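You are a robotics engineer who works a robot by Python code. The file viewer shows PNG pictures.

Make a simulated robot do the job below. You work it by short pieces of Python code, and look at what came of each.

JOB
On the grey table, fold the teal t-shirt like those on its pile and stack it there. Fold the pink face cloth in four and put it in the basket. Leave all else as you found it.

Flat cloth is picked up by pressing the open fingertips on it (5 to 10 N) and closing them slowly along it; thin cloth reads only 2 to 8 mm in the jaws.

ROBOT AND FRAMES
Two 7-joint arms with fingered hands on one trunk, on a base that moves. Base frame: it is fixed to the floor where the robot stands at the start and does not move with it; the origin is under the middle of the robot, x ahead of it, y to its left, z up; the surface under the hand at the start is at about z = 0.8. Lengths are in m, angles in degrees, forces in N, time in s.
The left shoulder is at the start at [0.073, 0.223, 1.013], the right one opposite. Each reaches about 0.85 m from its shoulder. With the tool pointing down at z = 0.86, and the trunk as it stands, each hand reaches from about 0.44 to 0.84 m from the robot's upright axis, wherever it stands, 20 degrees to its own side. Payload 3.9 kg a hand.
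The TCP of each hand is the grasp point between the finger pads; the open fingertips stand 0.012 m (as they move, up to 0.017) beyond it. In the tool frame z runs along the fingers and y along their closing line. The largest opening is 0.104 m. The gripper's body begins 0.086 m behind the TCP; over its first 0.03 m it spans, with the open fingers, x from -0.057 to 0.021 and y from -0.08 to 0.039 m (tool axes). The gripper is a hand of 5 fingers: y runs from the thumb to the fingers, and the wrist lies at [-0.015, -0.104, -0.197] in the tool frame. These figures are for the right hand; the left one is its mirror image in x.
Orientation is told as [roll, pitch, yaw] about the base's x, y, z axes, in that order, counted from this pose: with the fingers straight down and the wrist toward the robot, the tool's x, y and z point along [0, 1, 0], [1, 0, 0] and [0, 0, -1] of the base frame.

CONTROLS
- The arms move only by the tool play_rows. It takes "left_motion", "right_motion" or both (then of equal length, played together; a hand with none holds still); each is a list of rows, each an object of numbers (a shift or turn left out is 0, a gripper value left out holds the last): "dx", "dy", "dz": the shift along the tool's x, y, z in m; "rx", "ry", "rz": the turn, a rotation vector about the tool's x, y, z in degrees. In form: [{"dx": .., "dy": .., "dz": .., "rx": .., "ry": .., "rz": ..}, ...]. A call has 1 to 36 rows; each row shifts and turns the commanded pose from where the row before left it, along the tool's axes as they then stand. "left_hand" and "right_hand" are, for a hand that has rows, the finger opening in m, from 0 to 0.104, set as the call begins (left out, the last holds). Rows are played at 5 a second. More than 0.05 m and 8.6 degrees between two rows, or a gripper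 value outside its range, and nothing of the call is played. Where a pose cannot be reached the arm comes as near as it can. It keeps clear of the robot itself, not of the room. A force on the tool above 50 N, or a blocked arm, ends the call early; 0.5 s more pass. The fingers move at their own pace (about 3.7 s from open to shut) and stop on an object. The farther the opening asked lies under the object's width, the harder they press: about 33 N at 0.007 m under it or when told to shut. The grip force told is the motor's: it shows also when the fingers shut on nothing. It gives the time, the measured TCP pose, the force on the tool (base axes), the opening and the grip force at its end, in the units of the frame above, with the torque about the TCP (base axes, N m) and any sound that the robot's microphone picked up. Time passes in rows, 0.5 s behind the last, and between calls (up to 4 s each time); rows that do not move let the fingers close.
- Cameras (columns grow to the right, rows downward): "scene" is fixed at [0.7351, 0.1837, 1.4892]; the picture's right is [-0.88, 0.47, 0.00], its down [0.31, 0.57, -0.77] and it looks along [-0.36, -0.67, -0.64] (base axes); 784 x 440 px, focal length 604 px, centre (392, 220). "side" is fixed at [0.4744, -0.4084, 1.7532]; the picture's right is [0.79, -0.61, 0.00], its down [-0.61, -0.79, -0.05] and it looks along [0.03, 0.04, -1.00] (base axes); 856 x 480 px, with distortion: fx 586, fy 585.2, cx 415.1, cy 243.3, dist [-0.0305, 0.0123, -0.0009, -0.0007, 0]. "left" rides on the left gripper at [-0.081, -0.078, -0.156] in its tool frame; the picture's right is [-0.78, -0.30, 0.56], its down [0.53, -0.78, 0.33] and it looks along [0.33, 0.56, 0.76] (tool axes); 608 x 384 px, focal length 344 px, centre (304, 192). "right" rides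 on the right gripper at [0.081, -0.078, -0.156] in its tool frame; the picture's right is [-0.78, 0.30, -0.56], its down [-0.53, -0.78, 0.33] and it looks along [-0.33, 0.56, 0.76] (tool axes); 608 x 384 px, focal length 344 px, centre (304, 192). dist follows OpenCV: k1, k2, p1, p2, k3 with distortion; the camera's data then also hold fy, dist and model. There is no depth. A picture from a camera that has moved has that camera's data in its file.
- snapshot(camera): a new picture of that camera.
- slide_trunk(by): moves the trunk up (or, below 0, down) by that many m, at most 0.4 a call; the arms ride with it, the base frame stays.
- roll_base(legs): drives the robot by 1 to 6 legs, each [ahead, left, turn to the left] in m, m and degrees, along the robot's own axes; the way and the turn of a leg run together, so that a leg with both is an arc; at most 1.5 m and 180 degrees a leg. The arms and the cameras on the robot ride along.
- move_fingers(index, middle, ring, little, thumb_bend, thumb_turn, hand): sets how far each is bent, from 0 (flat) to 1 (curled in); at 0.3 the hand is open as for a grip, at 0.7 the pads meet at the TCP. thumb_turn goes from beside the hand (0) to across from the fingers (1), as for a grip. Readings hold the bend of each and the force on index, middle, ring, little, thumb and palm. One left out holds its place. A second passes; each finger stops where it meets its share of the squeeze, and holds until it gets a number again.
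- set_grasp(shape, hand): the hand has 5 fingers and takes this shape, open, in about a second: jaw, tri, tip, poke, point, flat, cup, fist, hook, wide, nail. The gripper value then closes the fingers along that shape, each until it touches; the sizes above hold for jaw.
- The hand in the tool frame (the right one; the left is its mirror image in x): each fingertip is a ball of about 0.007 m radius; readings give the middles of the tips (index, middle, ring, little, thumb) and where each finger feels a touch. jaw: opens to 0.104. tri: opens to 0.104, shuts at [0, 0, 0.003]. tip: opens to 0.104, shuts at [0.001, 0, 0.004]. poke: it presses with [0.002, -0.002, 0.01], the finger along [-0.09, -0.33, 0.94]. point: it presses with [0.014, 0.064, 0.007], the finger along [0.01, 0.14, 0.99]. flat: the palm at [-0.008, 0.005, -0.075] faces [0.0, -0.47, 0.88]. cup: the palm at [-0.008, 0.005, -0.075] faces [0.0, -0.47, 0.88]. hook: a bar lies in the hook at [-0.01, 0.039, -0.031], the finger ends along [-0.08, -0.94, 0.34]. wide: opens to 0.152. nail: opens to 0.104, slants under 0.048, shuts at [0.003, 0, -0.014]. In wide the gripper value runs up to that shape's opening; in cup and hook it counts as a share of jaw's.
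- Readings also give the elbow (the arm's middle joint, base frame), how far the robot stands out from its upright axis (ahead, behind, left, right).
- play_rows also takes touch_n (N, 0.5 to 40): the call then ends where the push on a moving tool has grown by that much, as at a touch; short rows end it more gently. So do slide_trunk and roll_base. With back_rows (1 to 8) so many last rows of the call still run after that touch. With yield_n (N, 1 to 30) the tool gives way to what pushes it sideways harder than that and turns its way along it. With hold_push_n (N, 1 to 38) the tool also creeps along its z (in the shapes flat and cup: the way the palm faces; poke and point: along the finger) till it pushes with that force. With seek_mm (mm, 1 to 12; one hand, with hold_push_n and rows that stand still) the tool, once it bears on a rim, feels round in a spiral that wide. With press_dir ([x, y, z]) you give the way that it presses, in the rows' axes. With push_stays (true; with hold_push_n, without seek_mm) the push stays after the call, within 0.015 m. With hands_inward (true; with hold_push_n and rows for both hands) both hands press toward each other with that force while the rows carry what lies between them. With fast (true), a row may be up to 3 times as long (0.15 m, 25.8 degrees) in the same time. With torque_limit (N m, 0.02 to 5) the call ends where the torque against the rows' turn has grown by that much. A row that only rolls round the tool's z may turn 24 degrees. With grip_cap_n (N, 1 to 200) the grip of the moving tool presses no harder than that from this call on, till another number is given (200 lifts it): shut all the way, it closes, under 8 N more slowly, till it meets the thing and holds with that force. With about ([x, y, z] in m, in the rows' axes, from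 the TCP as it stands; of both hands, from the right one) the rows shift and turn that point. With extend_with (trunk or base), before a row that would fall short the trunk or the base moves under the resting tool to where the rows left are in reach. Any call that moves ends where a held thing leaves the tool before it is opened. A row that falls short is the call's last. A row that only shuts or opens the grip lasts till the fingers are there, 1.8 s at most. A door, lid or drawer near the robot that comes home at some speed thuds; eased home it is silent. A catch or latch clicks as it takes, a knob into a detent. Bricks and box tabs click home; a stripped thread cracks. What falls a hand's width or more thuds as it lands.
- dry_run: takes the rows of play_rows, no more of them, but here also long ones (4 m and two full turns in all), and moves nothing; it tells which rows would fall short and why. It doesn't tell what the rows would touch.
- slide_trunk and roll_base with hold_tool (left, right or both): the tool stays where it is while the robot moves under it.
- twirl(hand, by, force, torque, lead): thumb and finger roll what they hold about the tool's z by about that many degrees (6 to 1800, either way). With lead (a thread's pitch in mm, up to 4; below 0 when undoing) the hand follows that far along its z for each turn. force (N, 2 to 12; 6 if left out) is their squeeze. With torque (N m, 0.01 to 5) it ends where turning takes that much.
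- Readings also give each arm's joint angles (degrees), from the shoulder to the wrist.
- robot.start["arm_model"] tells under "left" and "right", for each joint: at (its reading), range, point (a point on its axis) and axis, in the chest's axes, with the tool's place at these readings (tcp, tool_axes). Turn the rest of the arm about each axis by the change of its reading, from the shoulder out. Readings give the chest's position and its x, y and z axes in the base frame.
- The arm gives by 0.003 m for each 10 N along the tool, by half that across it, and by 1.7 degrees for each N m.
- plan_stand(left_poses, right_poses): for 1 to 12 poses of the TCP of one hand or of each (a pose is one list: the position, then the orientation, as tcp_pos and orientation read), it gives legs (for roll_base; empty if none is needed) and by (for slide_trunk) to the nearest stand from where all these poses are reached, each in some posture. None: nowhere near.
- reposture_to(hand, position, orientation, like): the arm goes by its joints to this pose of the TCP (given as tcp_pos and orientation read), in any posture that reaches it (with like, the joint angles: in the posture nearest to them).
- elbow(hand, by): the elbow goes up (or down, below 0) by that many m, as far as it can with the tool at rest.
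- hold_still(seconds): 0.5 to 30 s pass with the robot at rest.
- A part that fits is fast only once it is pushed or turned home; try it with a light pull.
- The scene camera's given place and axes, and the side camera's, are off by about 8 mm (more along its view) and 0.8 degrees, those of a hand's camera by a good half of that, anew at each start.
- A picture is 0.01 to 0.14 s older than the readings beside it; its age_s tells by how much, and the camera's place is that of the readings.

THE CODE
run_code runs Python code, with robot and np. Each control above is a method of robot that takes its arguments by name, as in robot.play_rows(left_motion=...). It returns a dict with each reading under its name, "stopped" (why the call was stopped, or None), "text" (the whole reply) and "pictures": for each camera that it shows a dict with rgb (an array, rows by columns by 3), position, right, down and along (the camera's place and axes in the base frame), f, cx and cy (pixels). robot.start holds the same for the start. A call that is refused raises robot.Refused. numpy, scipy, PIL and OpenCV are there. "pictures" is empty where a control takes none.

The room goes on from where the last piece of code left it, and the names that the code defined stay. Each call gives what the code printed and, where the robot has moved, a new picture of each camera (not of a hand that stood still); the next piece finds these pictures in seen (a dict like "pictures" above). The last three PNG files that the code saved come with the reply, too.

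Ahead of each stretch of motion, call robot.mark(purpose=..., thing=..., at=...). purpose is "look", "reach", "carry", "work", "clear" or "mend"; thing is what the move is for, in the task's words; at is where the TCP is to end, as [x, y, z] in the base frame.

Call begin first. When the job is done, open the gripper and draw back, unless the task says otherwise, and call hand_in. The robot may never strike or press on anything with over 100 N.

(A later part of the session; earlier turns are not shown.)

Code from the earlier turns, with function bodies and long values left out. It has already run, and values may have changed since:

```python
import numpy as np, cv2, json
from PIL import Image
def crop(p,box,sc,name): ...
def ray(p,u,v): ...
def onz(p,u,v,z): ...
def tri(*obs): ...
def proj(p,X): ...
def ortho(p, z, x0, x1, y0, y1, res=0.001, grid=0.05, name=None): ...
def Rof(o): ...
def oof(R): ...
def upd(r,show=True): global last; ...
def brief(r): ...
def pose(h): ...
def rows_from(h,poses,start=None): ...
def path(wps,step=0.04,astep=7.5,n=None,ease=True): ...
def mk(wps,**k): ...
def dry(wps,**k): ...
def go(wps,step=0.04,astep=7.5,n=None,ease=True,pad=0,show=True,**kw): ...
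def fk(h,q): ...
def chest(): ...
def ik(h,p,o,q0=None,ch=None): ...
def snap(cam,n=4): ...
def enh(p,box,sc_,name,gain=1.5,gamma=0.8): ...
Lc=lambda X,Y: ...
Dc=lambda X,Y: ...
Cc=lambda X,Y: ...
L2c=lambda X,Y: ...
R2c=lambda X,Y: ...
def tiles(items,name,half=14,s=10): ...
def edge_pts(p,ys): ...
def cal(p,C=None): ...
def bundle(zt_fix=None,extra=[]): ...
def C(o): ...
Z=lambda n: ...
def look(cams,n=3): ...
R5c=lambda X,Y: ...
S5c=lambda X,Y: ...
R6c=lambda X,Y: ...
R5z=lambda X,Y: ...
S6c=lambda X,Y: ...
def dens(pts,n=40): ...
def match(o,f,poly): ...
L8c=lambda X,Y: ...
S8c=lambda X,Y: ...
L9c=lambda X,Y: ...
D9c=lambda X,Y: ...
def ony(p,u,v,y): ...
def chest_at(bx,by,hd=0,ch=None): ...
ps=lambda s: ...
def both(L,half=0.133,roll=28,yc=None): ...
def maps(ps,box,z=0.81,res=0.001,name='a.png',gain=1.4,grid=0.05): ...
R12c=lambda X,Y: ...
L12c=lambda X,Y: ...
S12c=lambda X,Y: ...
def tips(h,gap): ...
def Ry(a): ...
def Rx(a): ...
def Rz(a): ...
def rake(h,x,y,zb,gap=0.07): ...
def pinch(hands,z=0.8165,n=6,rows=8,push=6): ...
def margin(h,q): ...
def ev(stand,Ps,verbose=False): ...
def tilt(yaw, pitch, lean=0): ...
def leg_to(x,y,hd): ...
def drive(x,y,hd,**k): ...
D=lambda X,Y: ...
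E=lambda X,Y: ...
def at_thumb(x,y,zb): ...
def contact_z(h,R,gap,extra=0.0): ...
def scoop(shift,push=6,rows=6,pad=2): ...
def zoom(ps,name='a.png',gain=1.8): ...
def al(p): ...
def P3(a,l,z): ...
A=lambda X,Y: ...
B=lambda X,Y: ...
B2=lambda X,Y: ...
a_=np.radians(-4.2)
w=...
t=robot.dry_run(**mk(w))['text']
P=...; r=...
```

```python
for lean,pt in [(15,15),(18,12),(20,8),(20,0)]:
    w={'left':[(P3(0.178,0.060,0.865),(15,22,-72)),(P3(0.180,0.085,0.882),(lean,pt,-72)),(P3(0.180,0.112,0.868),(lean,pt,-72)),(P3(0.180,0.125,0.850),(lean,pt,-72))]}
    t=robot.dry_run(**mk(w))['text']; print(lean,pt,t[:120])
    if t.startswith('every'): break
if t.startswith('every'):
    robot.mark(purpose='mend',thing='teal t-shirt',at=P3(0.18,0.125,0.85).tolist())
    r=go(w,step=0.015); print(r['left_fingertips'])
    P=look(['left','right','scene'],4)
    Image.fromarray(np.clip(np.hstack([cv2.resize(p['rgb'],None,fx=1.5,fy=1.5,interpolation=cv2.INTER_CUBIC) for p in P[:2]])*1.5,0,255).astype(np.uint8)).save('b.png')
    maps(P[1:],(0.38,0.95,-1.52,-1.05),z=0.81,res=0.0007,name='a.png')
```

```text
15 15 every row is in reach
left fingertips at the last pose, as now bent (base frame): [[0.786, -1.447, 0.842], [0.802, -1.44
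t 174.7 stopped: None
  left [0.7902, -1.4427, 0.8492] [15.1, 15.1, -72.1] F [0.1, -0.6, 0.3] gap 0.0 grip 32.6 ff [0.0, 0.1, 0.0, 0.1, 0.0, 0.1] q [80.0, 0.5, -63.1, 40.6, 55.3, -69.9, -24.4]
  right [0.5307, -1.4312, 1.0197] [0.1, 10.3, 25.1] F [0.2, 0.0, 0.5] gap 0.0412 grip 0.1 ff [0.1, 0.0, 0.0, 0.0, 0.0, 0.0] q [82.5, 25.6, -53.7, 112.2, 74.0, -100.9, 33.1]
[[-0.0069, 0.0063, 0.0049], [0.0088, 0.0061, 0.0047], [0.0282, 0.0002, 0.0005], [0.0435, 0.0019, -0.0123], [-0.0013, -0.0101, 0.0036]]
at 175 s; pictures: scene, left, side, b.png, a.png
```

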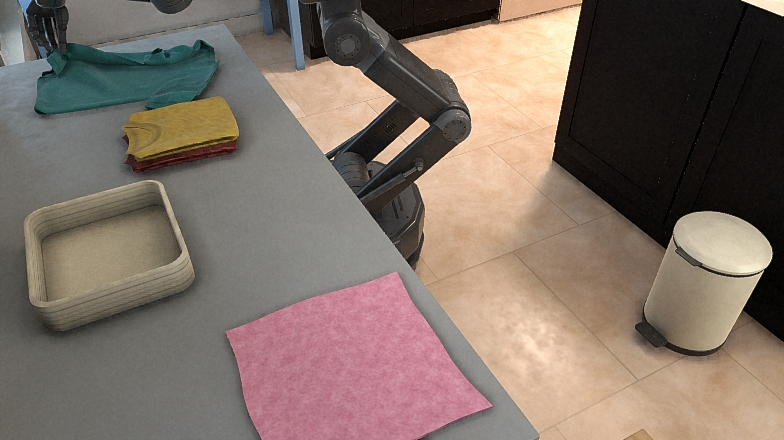

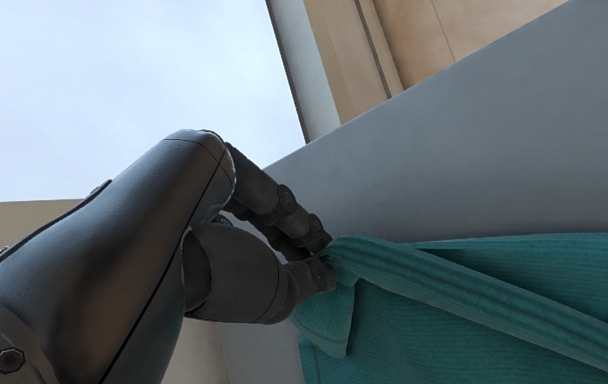

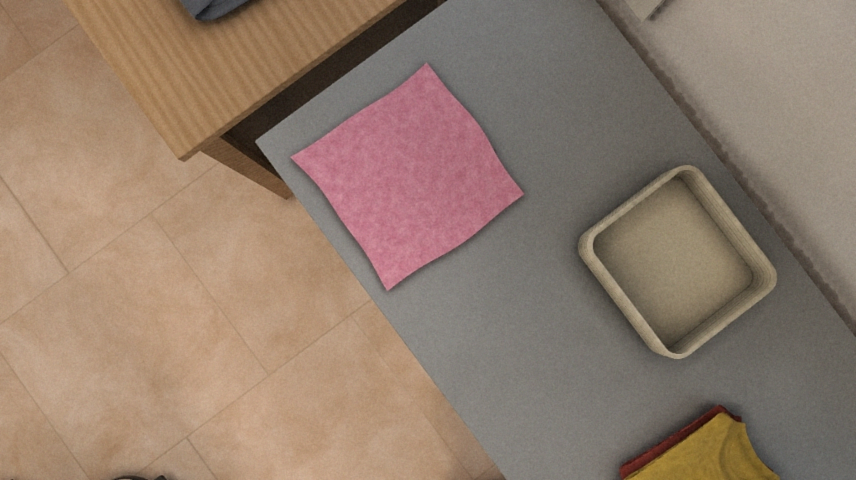

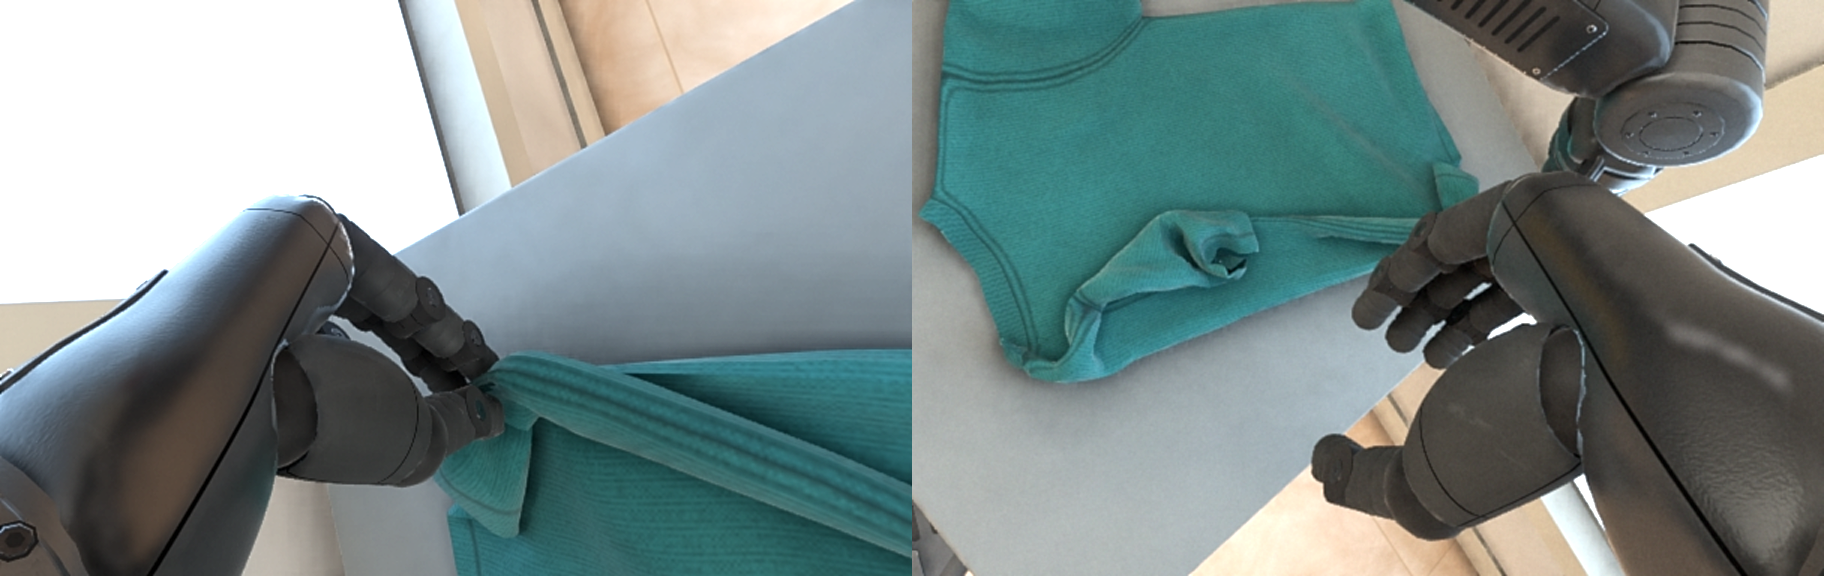

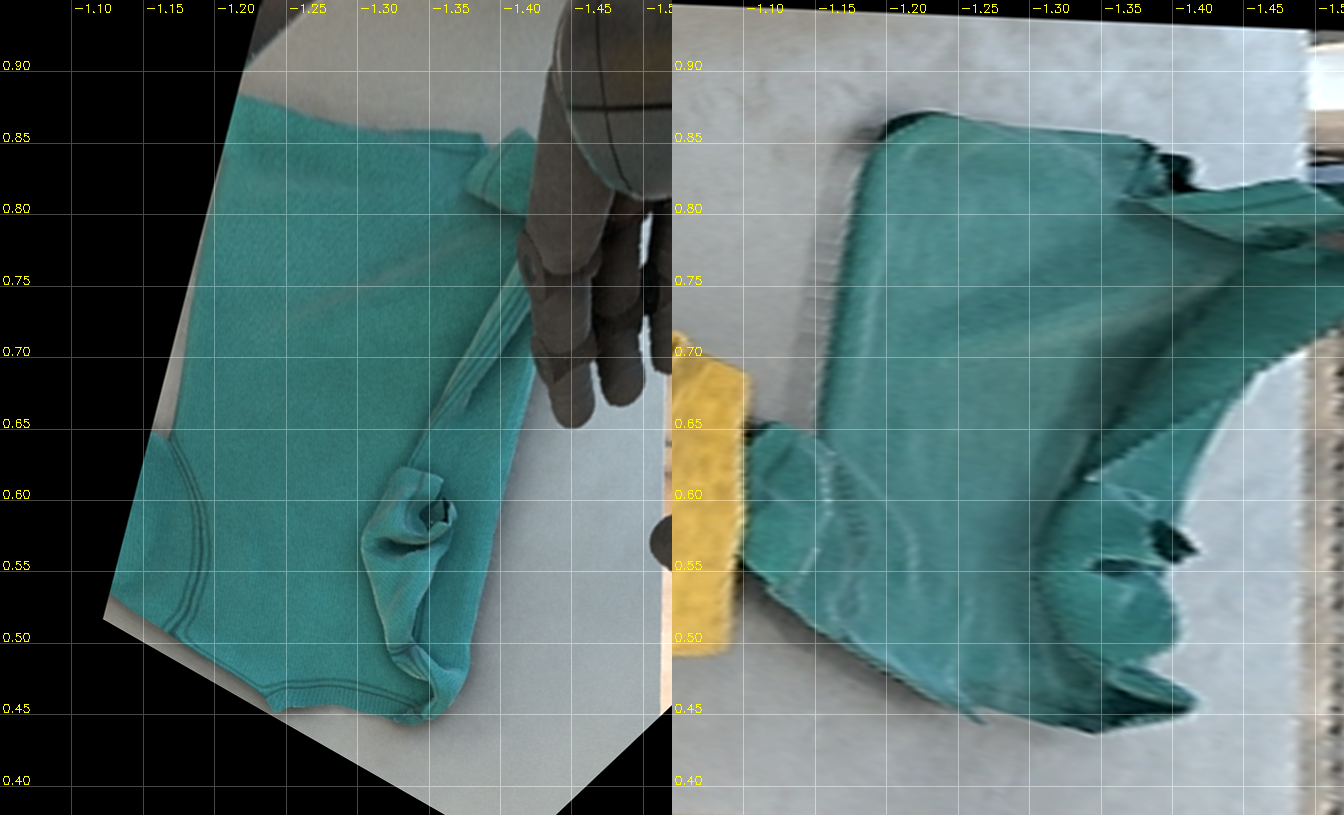

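```python
P=look(['left','right','scene'],10)
enh(P[0],(250,200,450,384),5,'a.png',gain=1.9)
enh(P[1],(270,40,430,200),6,'b.png',gain=1.5)
enh(P[2],(15,15,235,130),6,'c.png',gain=1.5)
```

```text
at 175 s; pictures: a.png, b.png, c.png
```

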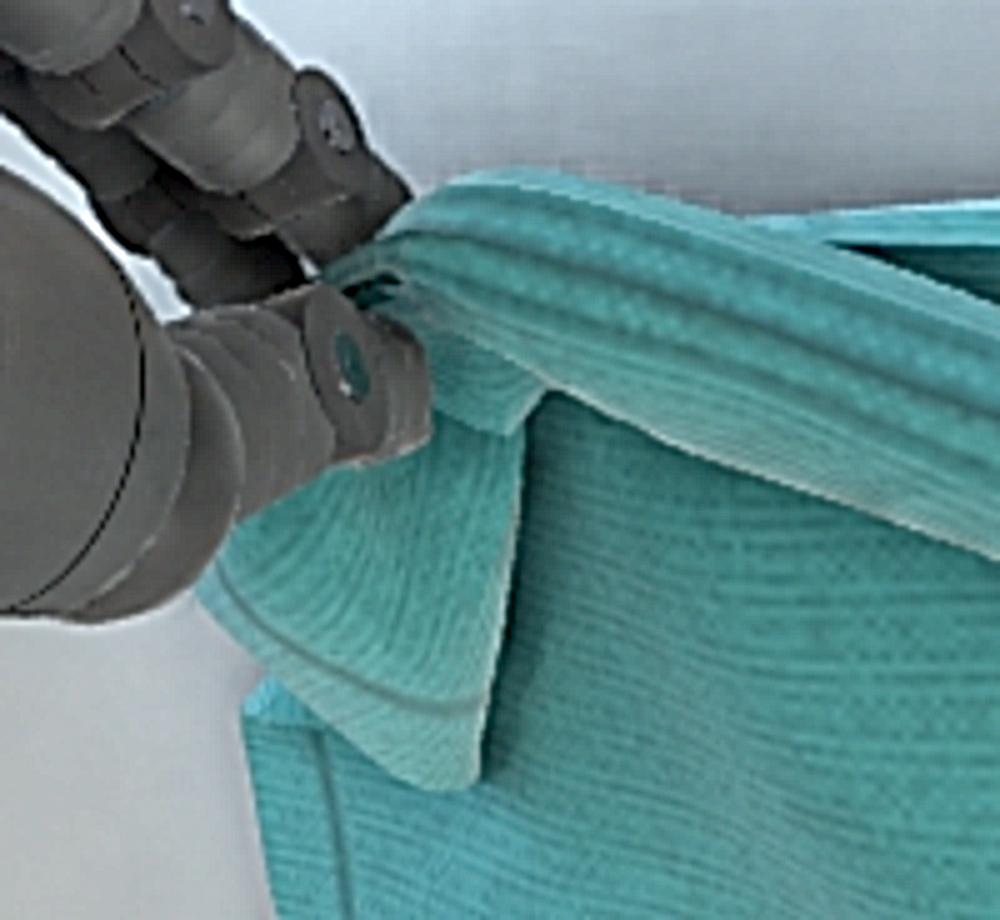

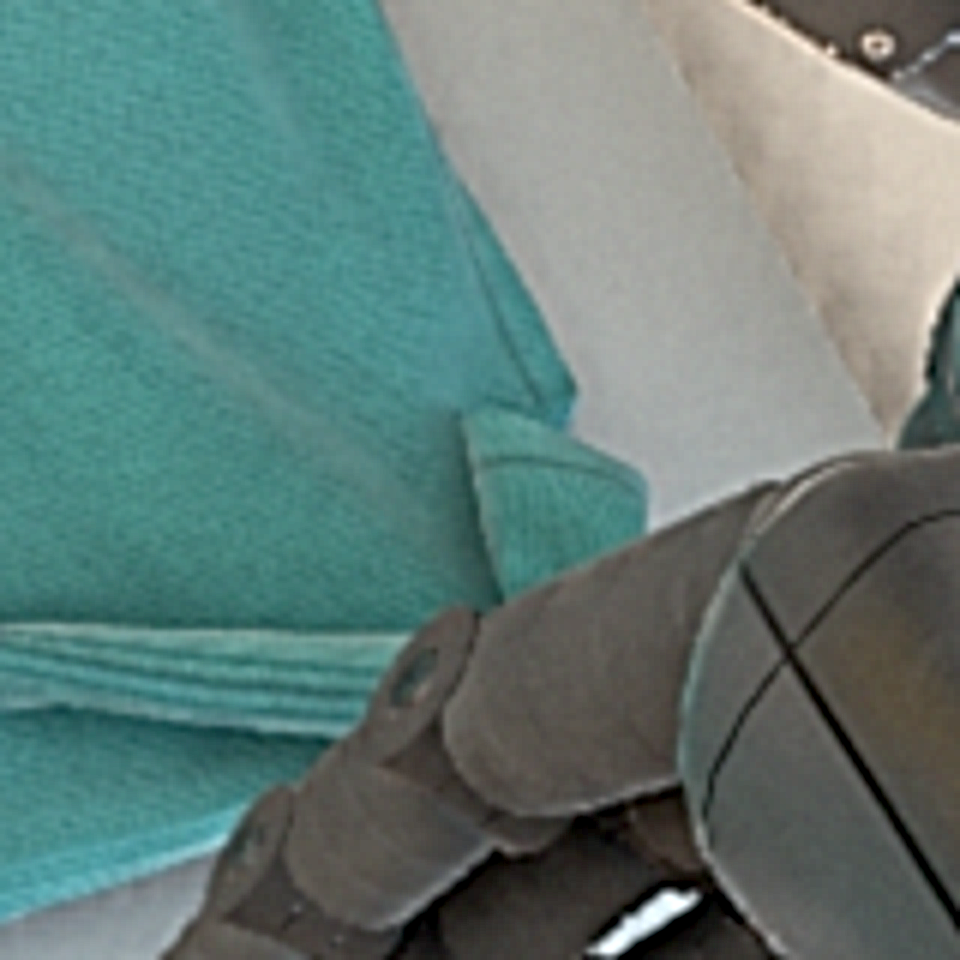

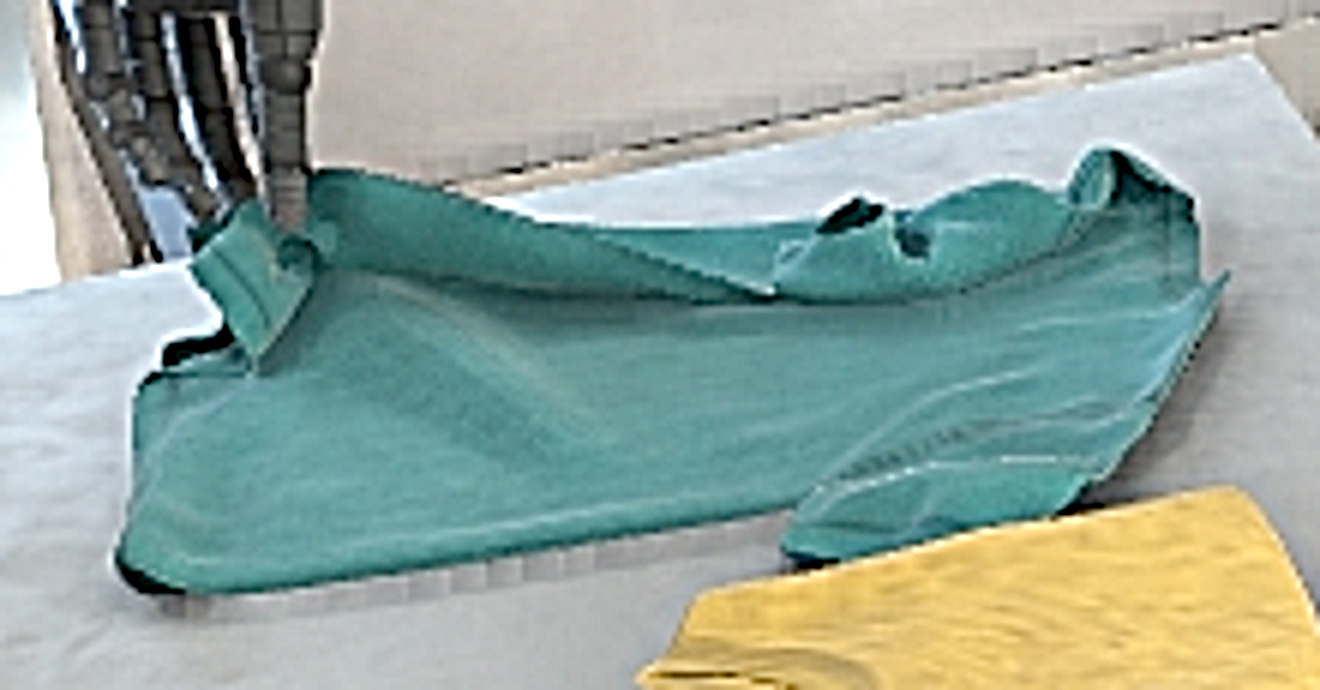

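```python
robot.mark(purpose='mend',thing='teal t-shirt',at=[0.79,-1.453,0.828])
w={'left':[((0.790,-1.453,0.828),(15,10,-72))]}
t=robot.dry_run(**mk(w))['text']; print(t[:300])
if t.startswith('every'):
    r=go(w,step=0.012)
    r=upd(robot.play_rows(left_motion=Z(2),left_hand=0.04))
    w={'left':[((0.792,-1.452,0.855),(15,10,-72)),((0.80,-1.445,0.89),(15,10,-72))]}
    r=go(w,step=0.02)
    P=look(['left','right','scene'],8)
    enh(P[0],(250,150,608,384),3.5,'a.png',gain=1.9)
    enh(P[1],(200,20,450,220),5,'b.png',gain=1.5)
    enh(P[2],(15,15,235,130),6,'c.png',gain=1.5)
```

```text
every row is in reach
left fingertips at the last pose, as now bent (base frame): [[0.787, -1.459, 0.821], [0.802, -1.455, 0.825], [0.817, -1.445, 0.836], [0.829, -1.446, 0.85], [0.787, -1.443, 0.826]]
t 175.6 stopped: None
  left [0.7905, -1.4527, 0.8285] [15.1, 10.3, -71.6] F [0.0, 0.0, 0.6] gap 0.0 grip 33.1 ff [0.1, 0.0, 0.0, 0.0, 0.0, 0.0] q [76.5, 2.0, -62.5, 43.8, 53.8, -64.3, -22.2]
  right [0.5307, -1.4309, 1.0197] [0.1, 10.3, 25.1] F [0.0, 0.1, 0.3] gap 0.0412 grip 0.0 ff [0.0, 0.0, 0.0, 0.0, 0.0, 0.0] q [82.5, 25.6, -53.7, 112.2, 74.0, -100.9, 33.1]
t 176.9 stopped: None
  left [0.7902, -1.453, 0.8284] [15.1, 10.3, -71.7] F [0.1, -0.3, 0.5] gap 0.0405 grip 0.0 ff [0.0, 0.1, 0.0, 0.1, 0.0, 0.0] q [76.4, 2.1, -62.5, 43.9, 53.8, -64.3, -22.2]
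  right [0.5307, -1.4311, 1.0197] [0.1, 10.3, 25.1] F [0.0, 0.0, 0.3] gap 0.0412 grip 0.1 ff [0.1, 0.0, 0.0, 0.1, 0.0, 0.0] q [82.5, 25.6, -53.7, 112.2, 74.0, -100.9, 33.1]
t 178.1 stopped: None
  left [0.8005, -1.445, 0.8902] [14.7, 10.0, -72.2] F [-0.2, -0.8, 0.3] gap 0.0405 grip 0.0 ff [0.0, 0.0, 0.0, 0.0, 0.0, 0.1] q [81.5, 3.2, -59.5, 44.7, 56.3, -70.2, -24.2]
  right [0.5307, -1.431, 1.0197] [0.1, 10.3, 25.1] F [0.0, 0.0, 0.5] gap 0.0412 grip 0.1 ff [0.0, 0.0, 0.0, 0.1, 0.1, 0.0] q [82.5, 25.6, -53.7, 112.2, 74.0, -100.9, 33.1]
at 178 s; pictures: scene, left, side, a.png, b.png, c.png
```

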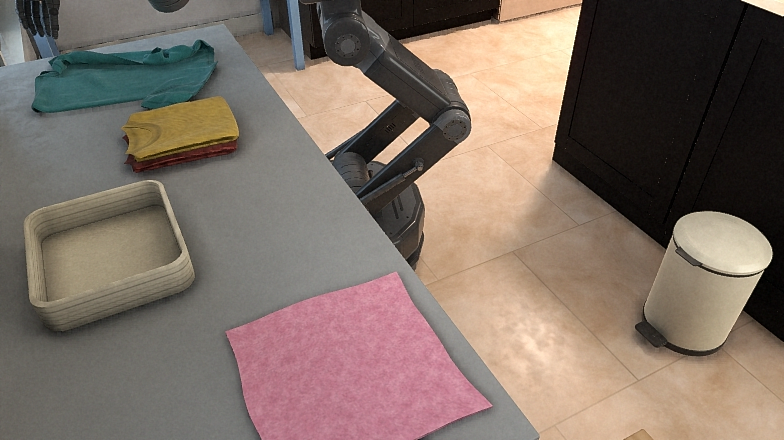

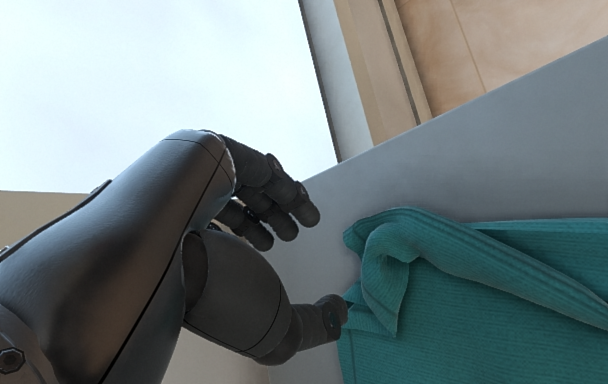

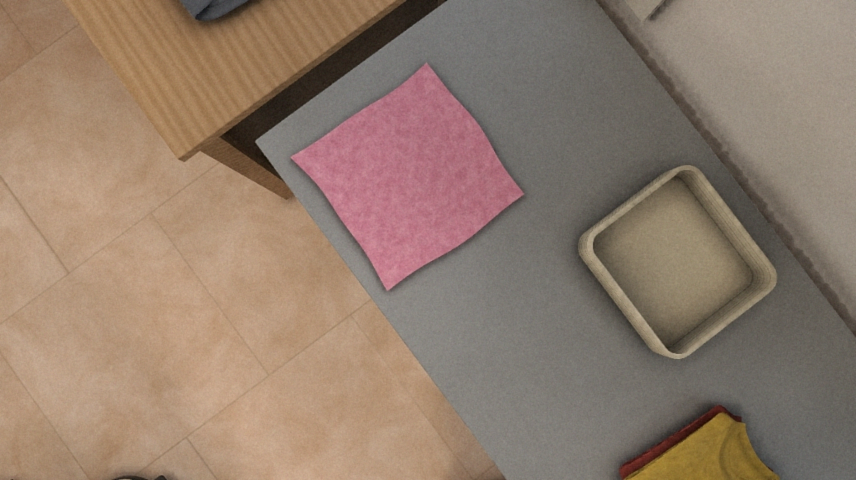

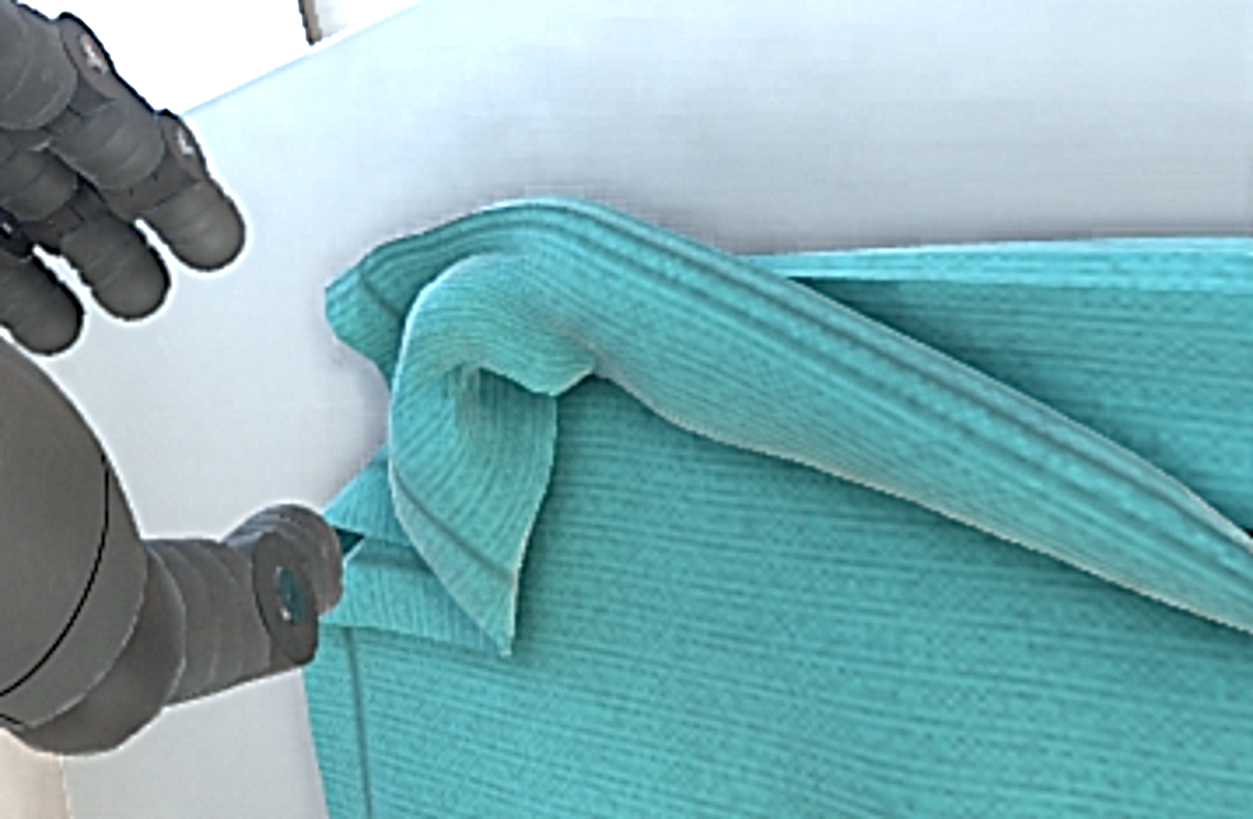

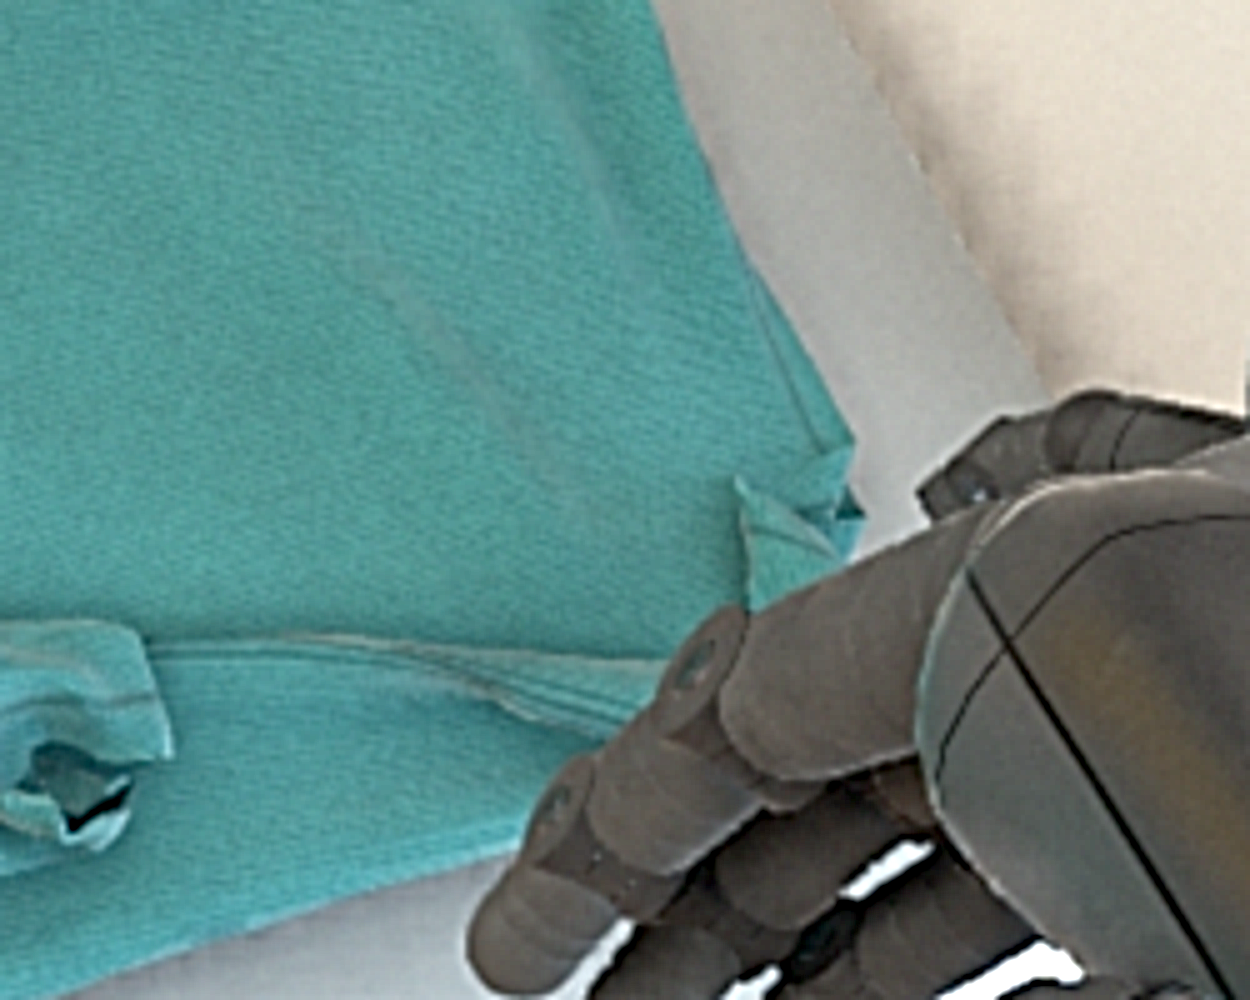

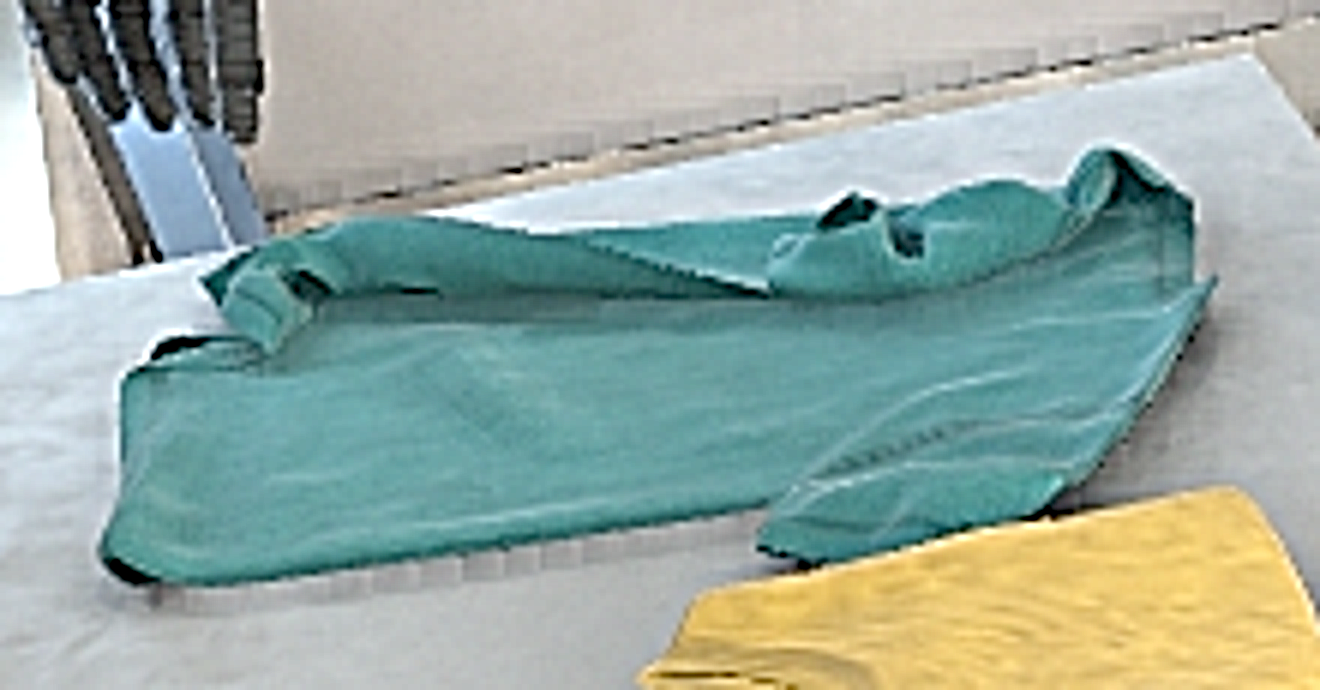

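```python
L_,R_,S_=[cal(p) for p in P]
def lp(x,y): return (L_,x/3.5+250-0.36,y/3.5+150-0.36)
def rp(x,y): return (R_,x/5+200-0.4,y/5+20-0.4)
def sp(x,y): return (S_,x/6+15-0.42,y/6+15-0.42)
print('corner',tri(lp(325,290),sp(200,277)))
print('tip',tri(lp(508,655),rp(738,477),sp(265,355)))
print('nub',tri(lp(550,396),sp(327,295)))
print('hemfold',tri(lp(322,622),rp(853,440)))
print('seam apex',tri(lp(560,198),sp(365,218)))
for z in (0.81,0.82,0.83): print(z,onz(*lp(325,290),z),onz(*lp(560,198),z),onz(*lp(400,330),z),onz(*lp(470,258),z),onz(*lp(385,375),z))
maps([P[0],P[1]],(0.62,0.92,-1.52,-1.22),z=0.82,res=0.0005,name='a.png',gain=1.7)
```

```text
corner (array([ 0.8244, -1.4622,  0.8169]), [0.0044, 0.0044])
tip (array([ 0.8088, -1.3838,  0.8118]), [0.0031, 0.0014, 0.004])
nub (array([ 0.7817, -1.4302,  0.8119]), [0.0054, 0.0054])
hemfold (array([ 0.8566, -1.3938,  0.8126]), [0.0014, 0.0014])
seam apex (array([ 0.7594, -1.4627,  0.828 ]), [0.0068, 0.0068])
0.81 [ 0.8347 -1.4645  0.81  ] [ 0.7747 -1.4671  0.81  ] [ 0.8181 -1.4513  0.81  ] [ 0.7972 -1.4614  0.81  ] [ 0.8247 -1.443   0.81  ]
0.82 [ 0.8275 -1.463   0.82  ] [ 0.7703 -1.4655  0.82  ] [ 0.8117 -1.4504  0.82  ] [ 0.7918 -1.46    0.82  ] [ 0.818  -1.4425  0.82  ]
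0.83 [ 0.8204 -1.4615  0.83  ] [ 0.7658 -1.4639  0.83  ] [ 0.8053 -1.4495  0.83  ] [ 0.7863 -1.4587  0.83  ] [ 0.8113 -1.4419  0.83  ]
at 178 s; pictures: a.png
```

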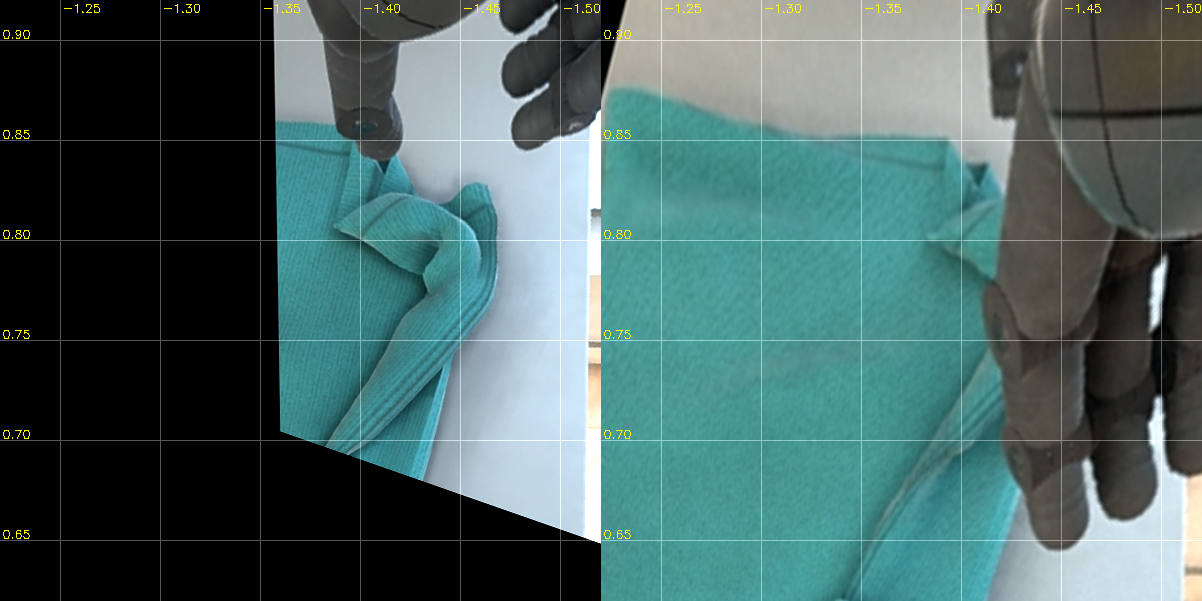

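```python
for o in [(10,0,-76),(15,0,-76),(15,0,-72),(20,0,-72)]:
    R=Rof(o); z=contact_z('left',R,0.02,0.002)
    w={'left':[((0.817,-1.456,0.85),o),((0.817,-1.456,z),o)]}
    t=robot.dry_run(**mk(w))['text']; print(o,z,t[:300])
    if t.startswith('every'): break
print((tips('left',0.03)@R.T+[0.817,-1.456,z]).round(4))
```

```text
(10, 0, -76) 0.8155332145313505 every row is in reach
left fingertips at the last pose, as now bent (base frame): [[0.819, -1.483, 0.81], [0.835, -1.479, 0.813], [0.851, -1.476, 0.82], [0.862, -1.475, 0.835], [0.811, -1.427, 0.812]]
[[ 0.817  -1.4787  0.8105]
 [ 0.8333 -1.4746  0.8135]
 [ 0.8484 -1.4719  0.8202]
 [ 0.8621 -1.4705  0.8348]
 [ 0.8122 -1.4345  0.8126]]
at 178 s; pictures: scene, side
```

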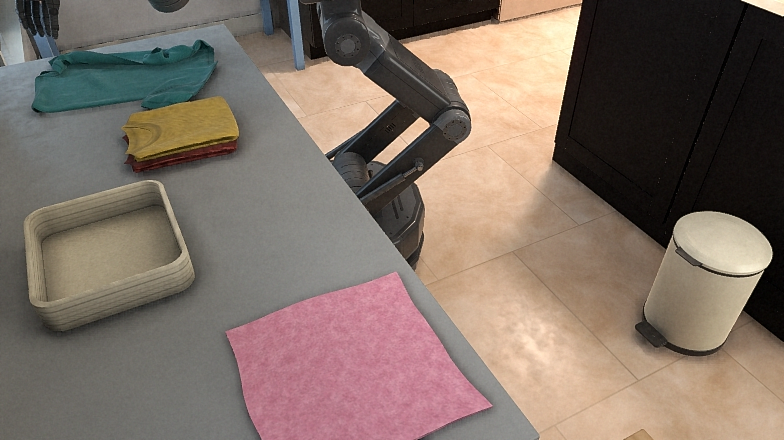

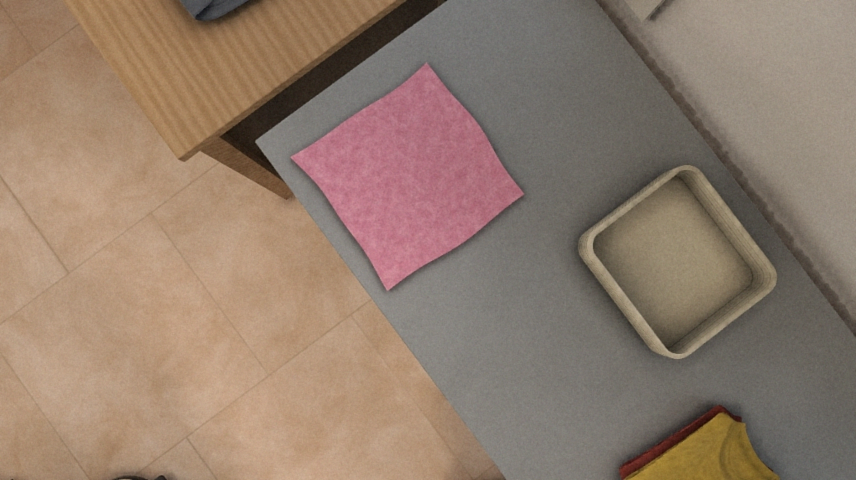

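```python
o=(10,0,-76)
w={'left':[((0.826,-1.457,0.85),o),((0.829,-1.458,0.824),o),((0.824,-1.458,0.817),o),((0.816,-1.458,0.816),o)]}
t=robot.dry_run(**mk(w))['text']; print(t[:200])
if t.startswith('every'):
    robot.mark(purpose='mend',thing='teal t-shirt',at=[0.816,-1.458,0.816])
    r=go(w,step=0.015,left_hand=0.028)
    P=look(['left'],4); enh(P[0],(230,170,450,350),4,'a.png',gain=1.9)
    r=upd(robot.play_rows(left_motion=Z(3),left_hand=0.0)); print(r['left_fingertips'])
    P=look(['left'],4); enh(P[0],(230,170,450,350),4,'b.png',gain=1.9)
```

```text
every row is in reach
left fingertips at the last pose, as now bent (base frame): [[0.818, -1.485, 0.811], [0.834, -1.481, 0.814], [0.85, -1.478, 0.821], [0.861, -1.477, 0.835], [0.809, -1.43, 0.813]]
t 179.9 stopped: None
  left [0.8168, -1.4577, 0.8161] [10.2, -0.4, -75.9] F [0.3, -0.4, 0.7] gap 0.0284 grip 0.2 ff [0.0, 0.1, 0.0, 0.0, 0.1, 0.0] q [74.1, 1.7, -52.4, 34.4, 62.7, -55.3, -39.9]
  right [0.5306, -1.4306, 1.0199] [0.1, 10.3, 25.1] F [0.0, 0.1, 0.3] gap 0.0412 grip 0.0 ff [0.1, 0.0, 0.0, 0.0, 0.1, 0.0] q [82.5, 25.6, -53.7, 112.2, 74.0, -100.9, 33.1]
t 182.3 stopped: None
  left [0.8165, -1.4583, 0.8159] [10.1, -0.3, -76.0] F [0.2, -0.3, 0.7] gap 0.0 grip 32.8 ff [0.0, 0.0, 0.0, 0.0, 0.0, 0.0] q [74.1, 1.6, -52.4, 34.2, 62.8, -55.3, -40.0]
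  right [0.5307, -1.431, 1.0197] [0.1, 10.3, 25.1] F [-0.1, 0.2, 0.4] gap 0.0412 grip 0.0 ff [0.0, 0.0, 0.0, 0.1, 0.0, 0.0] q [82.5, 25.6, -53.7, 112.2, 74.0, -100.9, 33.1]
[[-0.0065, 0.0036, 0.0052], [0.0111, -0.0063, 0.0007], [0.0282, 0.0, -0.0002], [0.0429, 0.0018, -0.0121], [-0.0002, -0.0066, 0.0027]]
at 182 s; pictures: scene, left, side, a.png, b.png
```

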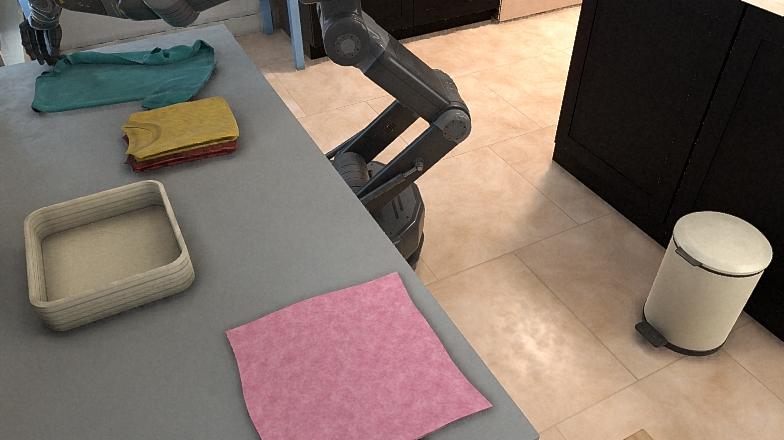

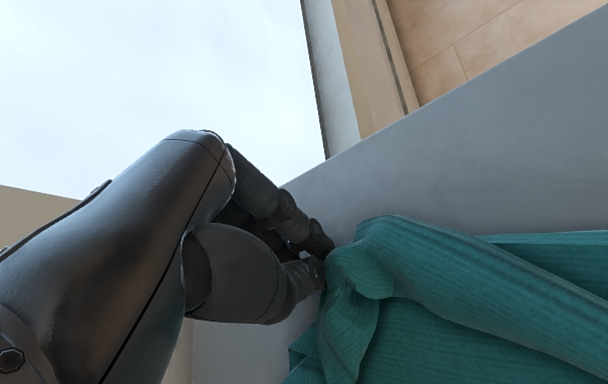

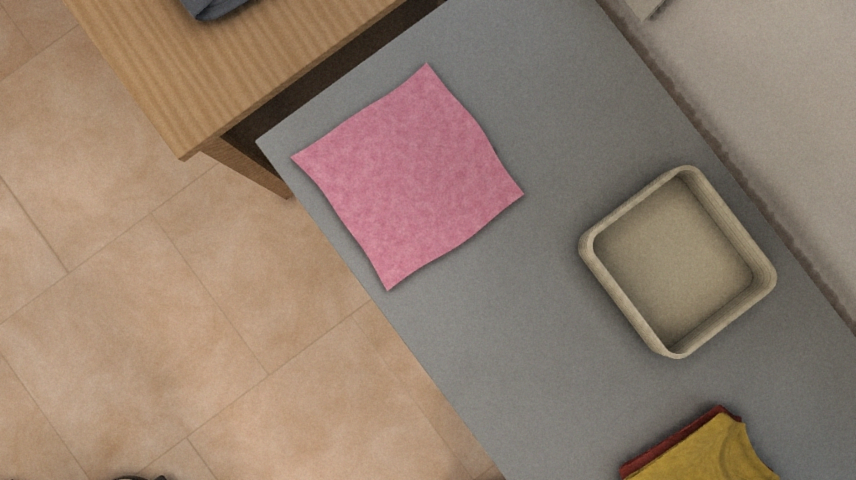

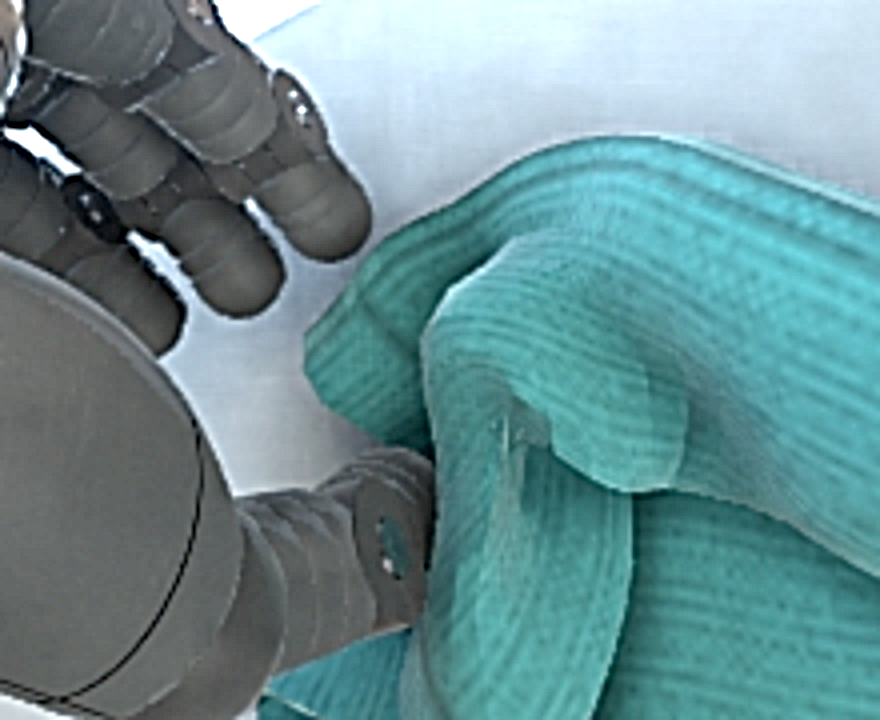

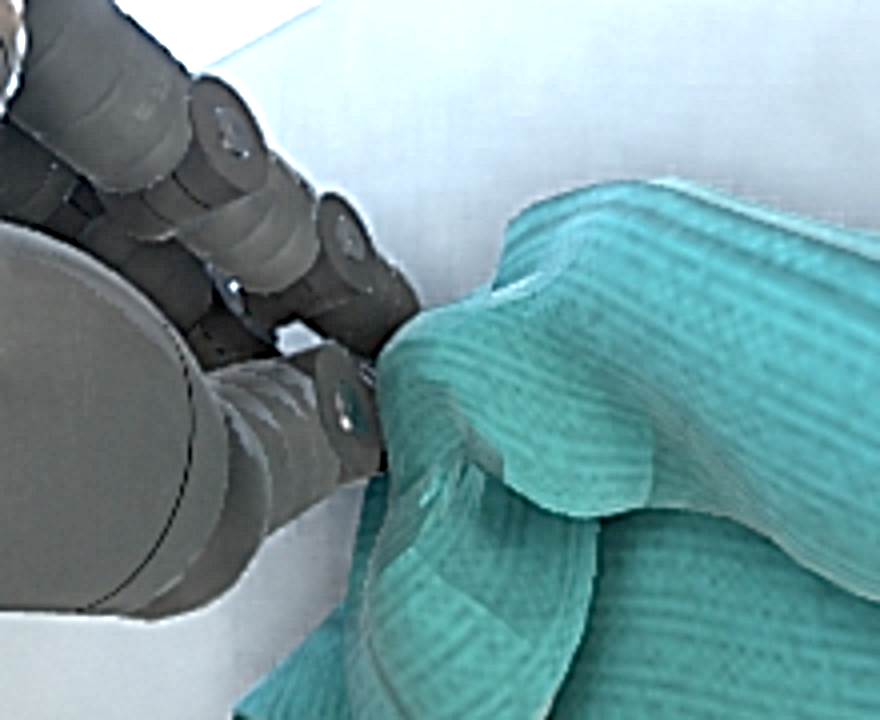

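```python
robot.mark(purpose='mend',thing='teal t-shirt',at=[0.826,-1.456,0.85])
w={'left':[((0.826,-1.456,0.85),(12,0,-76))]}
r=go(w,step=0.012); print(r['left_fingertips'])
P=look(['left','scene'],4); enh(P[0],(230,170,480,384),4,'a.png',gain=1.9); enh(P[1],(15,15,235,130),6,'c.png',gain=1.5)
```

```text
t 183.3 stopped: None
  left [0.8259, -1.4555, 0.8494] [12.1, 0.2, -76.0] F [0.2, -0.2, 0.2] gap 0.0 grip 33.1 ff [0.1, 0.1, 0.1, 0.1, 0.1, 0.0] q [76.9, 2.2, -52.5, 35.8, 61.4, -58.0, -38.5]
  right [0.5307, -1.431, 1.0198] [0.1, 10.3, 25.1] F [-0.2, 0.1, 0.2] gap 0.0412 grip 0.0 ff [0.0, 0.0, 0.0, 0.0, 0.0, 0.1] q [82.5, 25.6, -53.7, 112.2, 74.0, -100.9, 33.1]
[[-0.0065, 0.0036, 0.0052], [0.0111, -0.0063, 0.0007], [0.0282, 0.0, -0.0002], [0.0429, 0.0018, -0.0121], [-0.0002, -0.0066, 0.0027]]
at 183 s; pictures: scene, left, side, a.png, c.png
```

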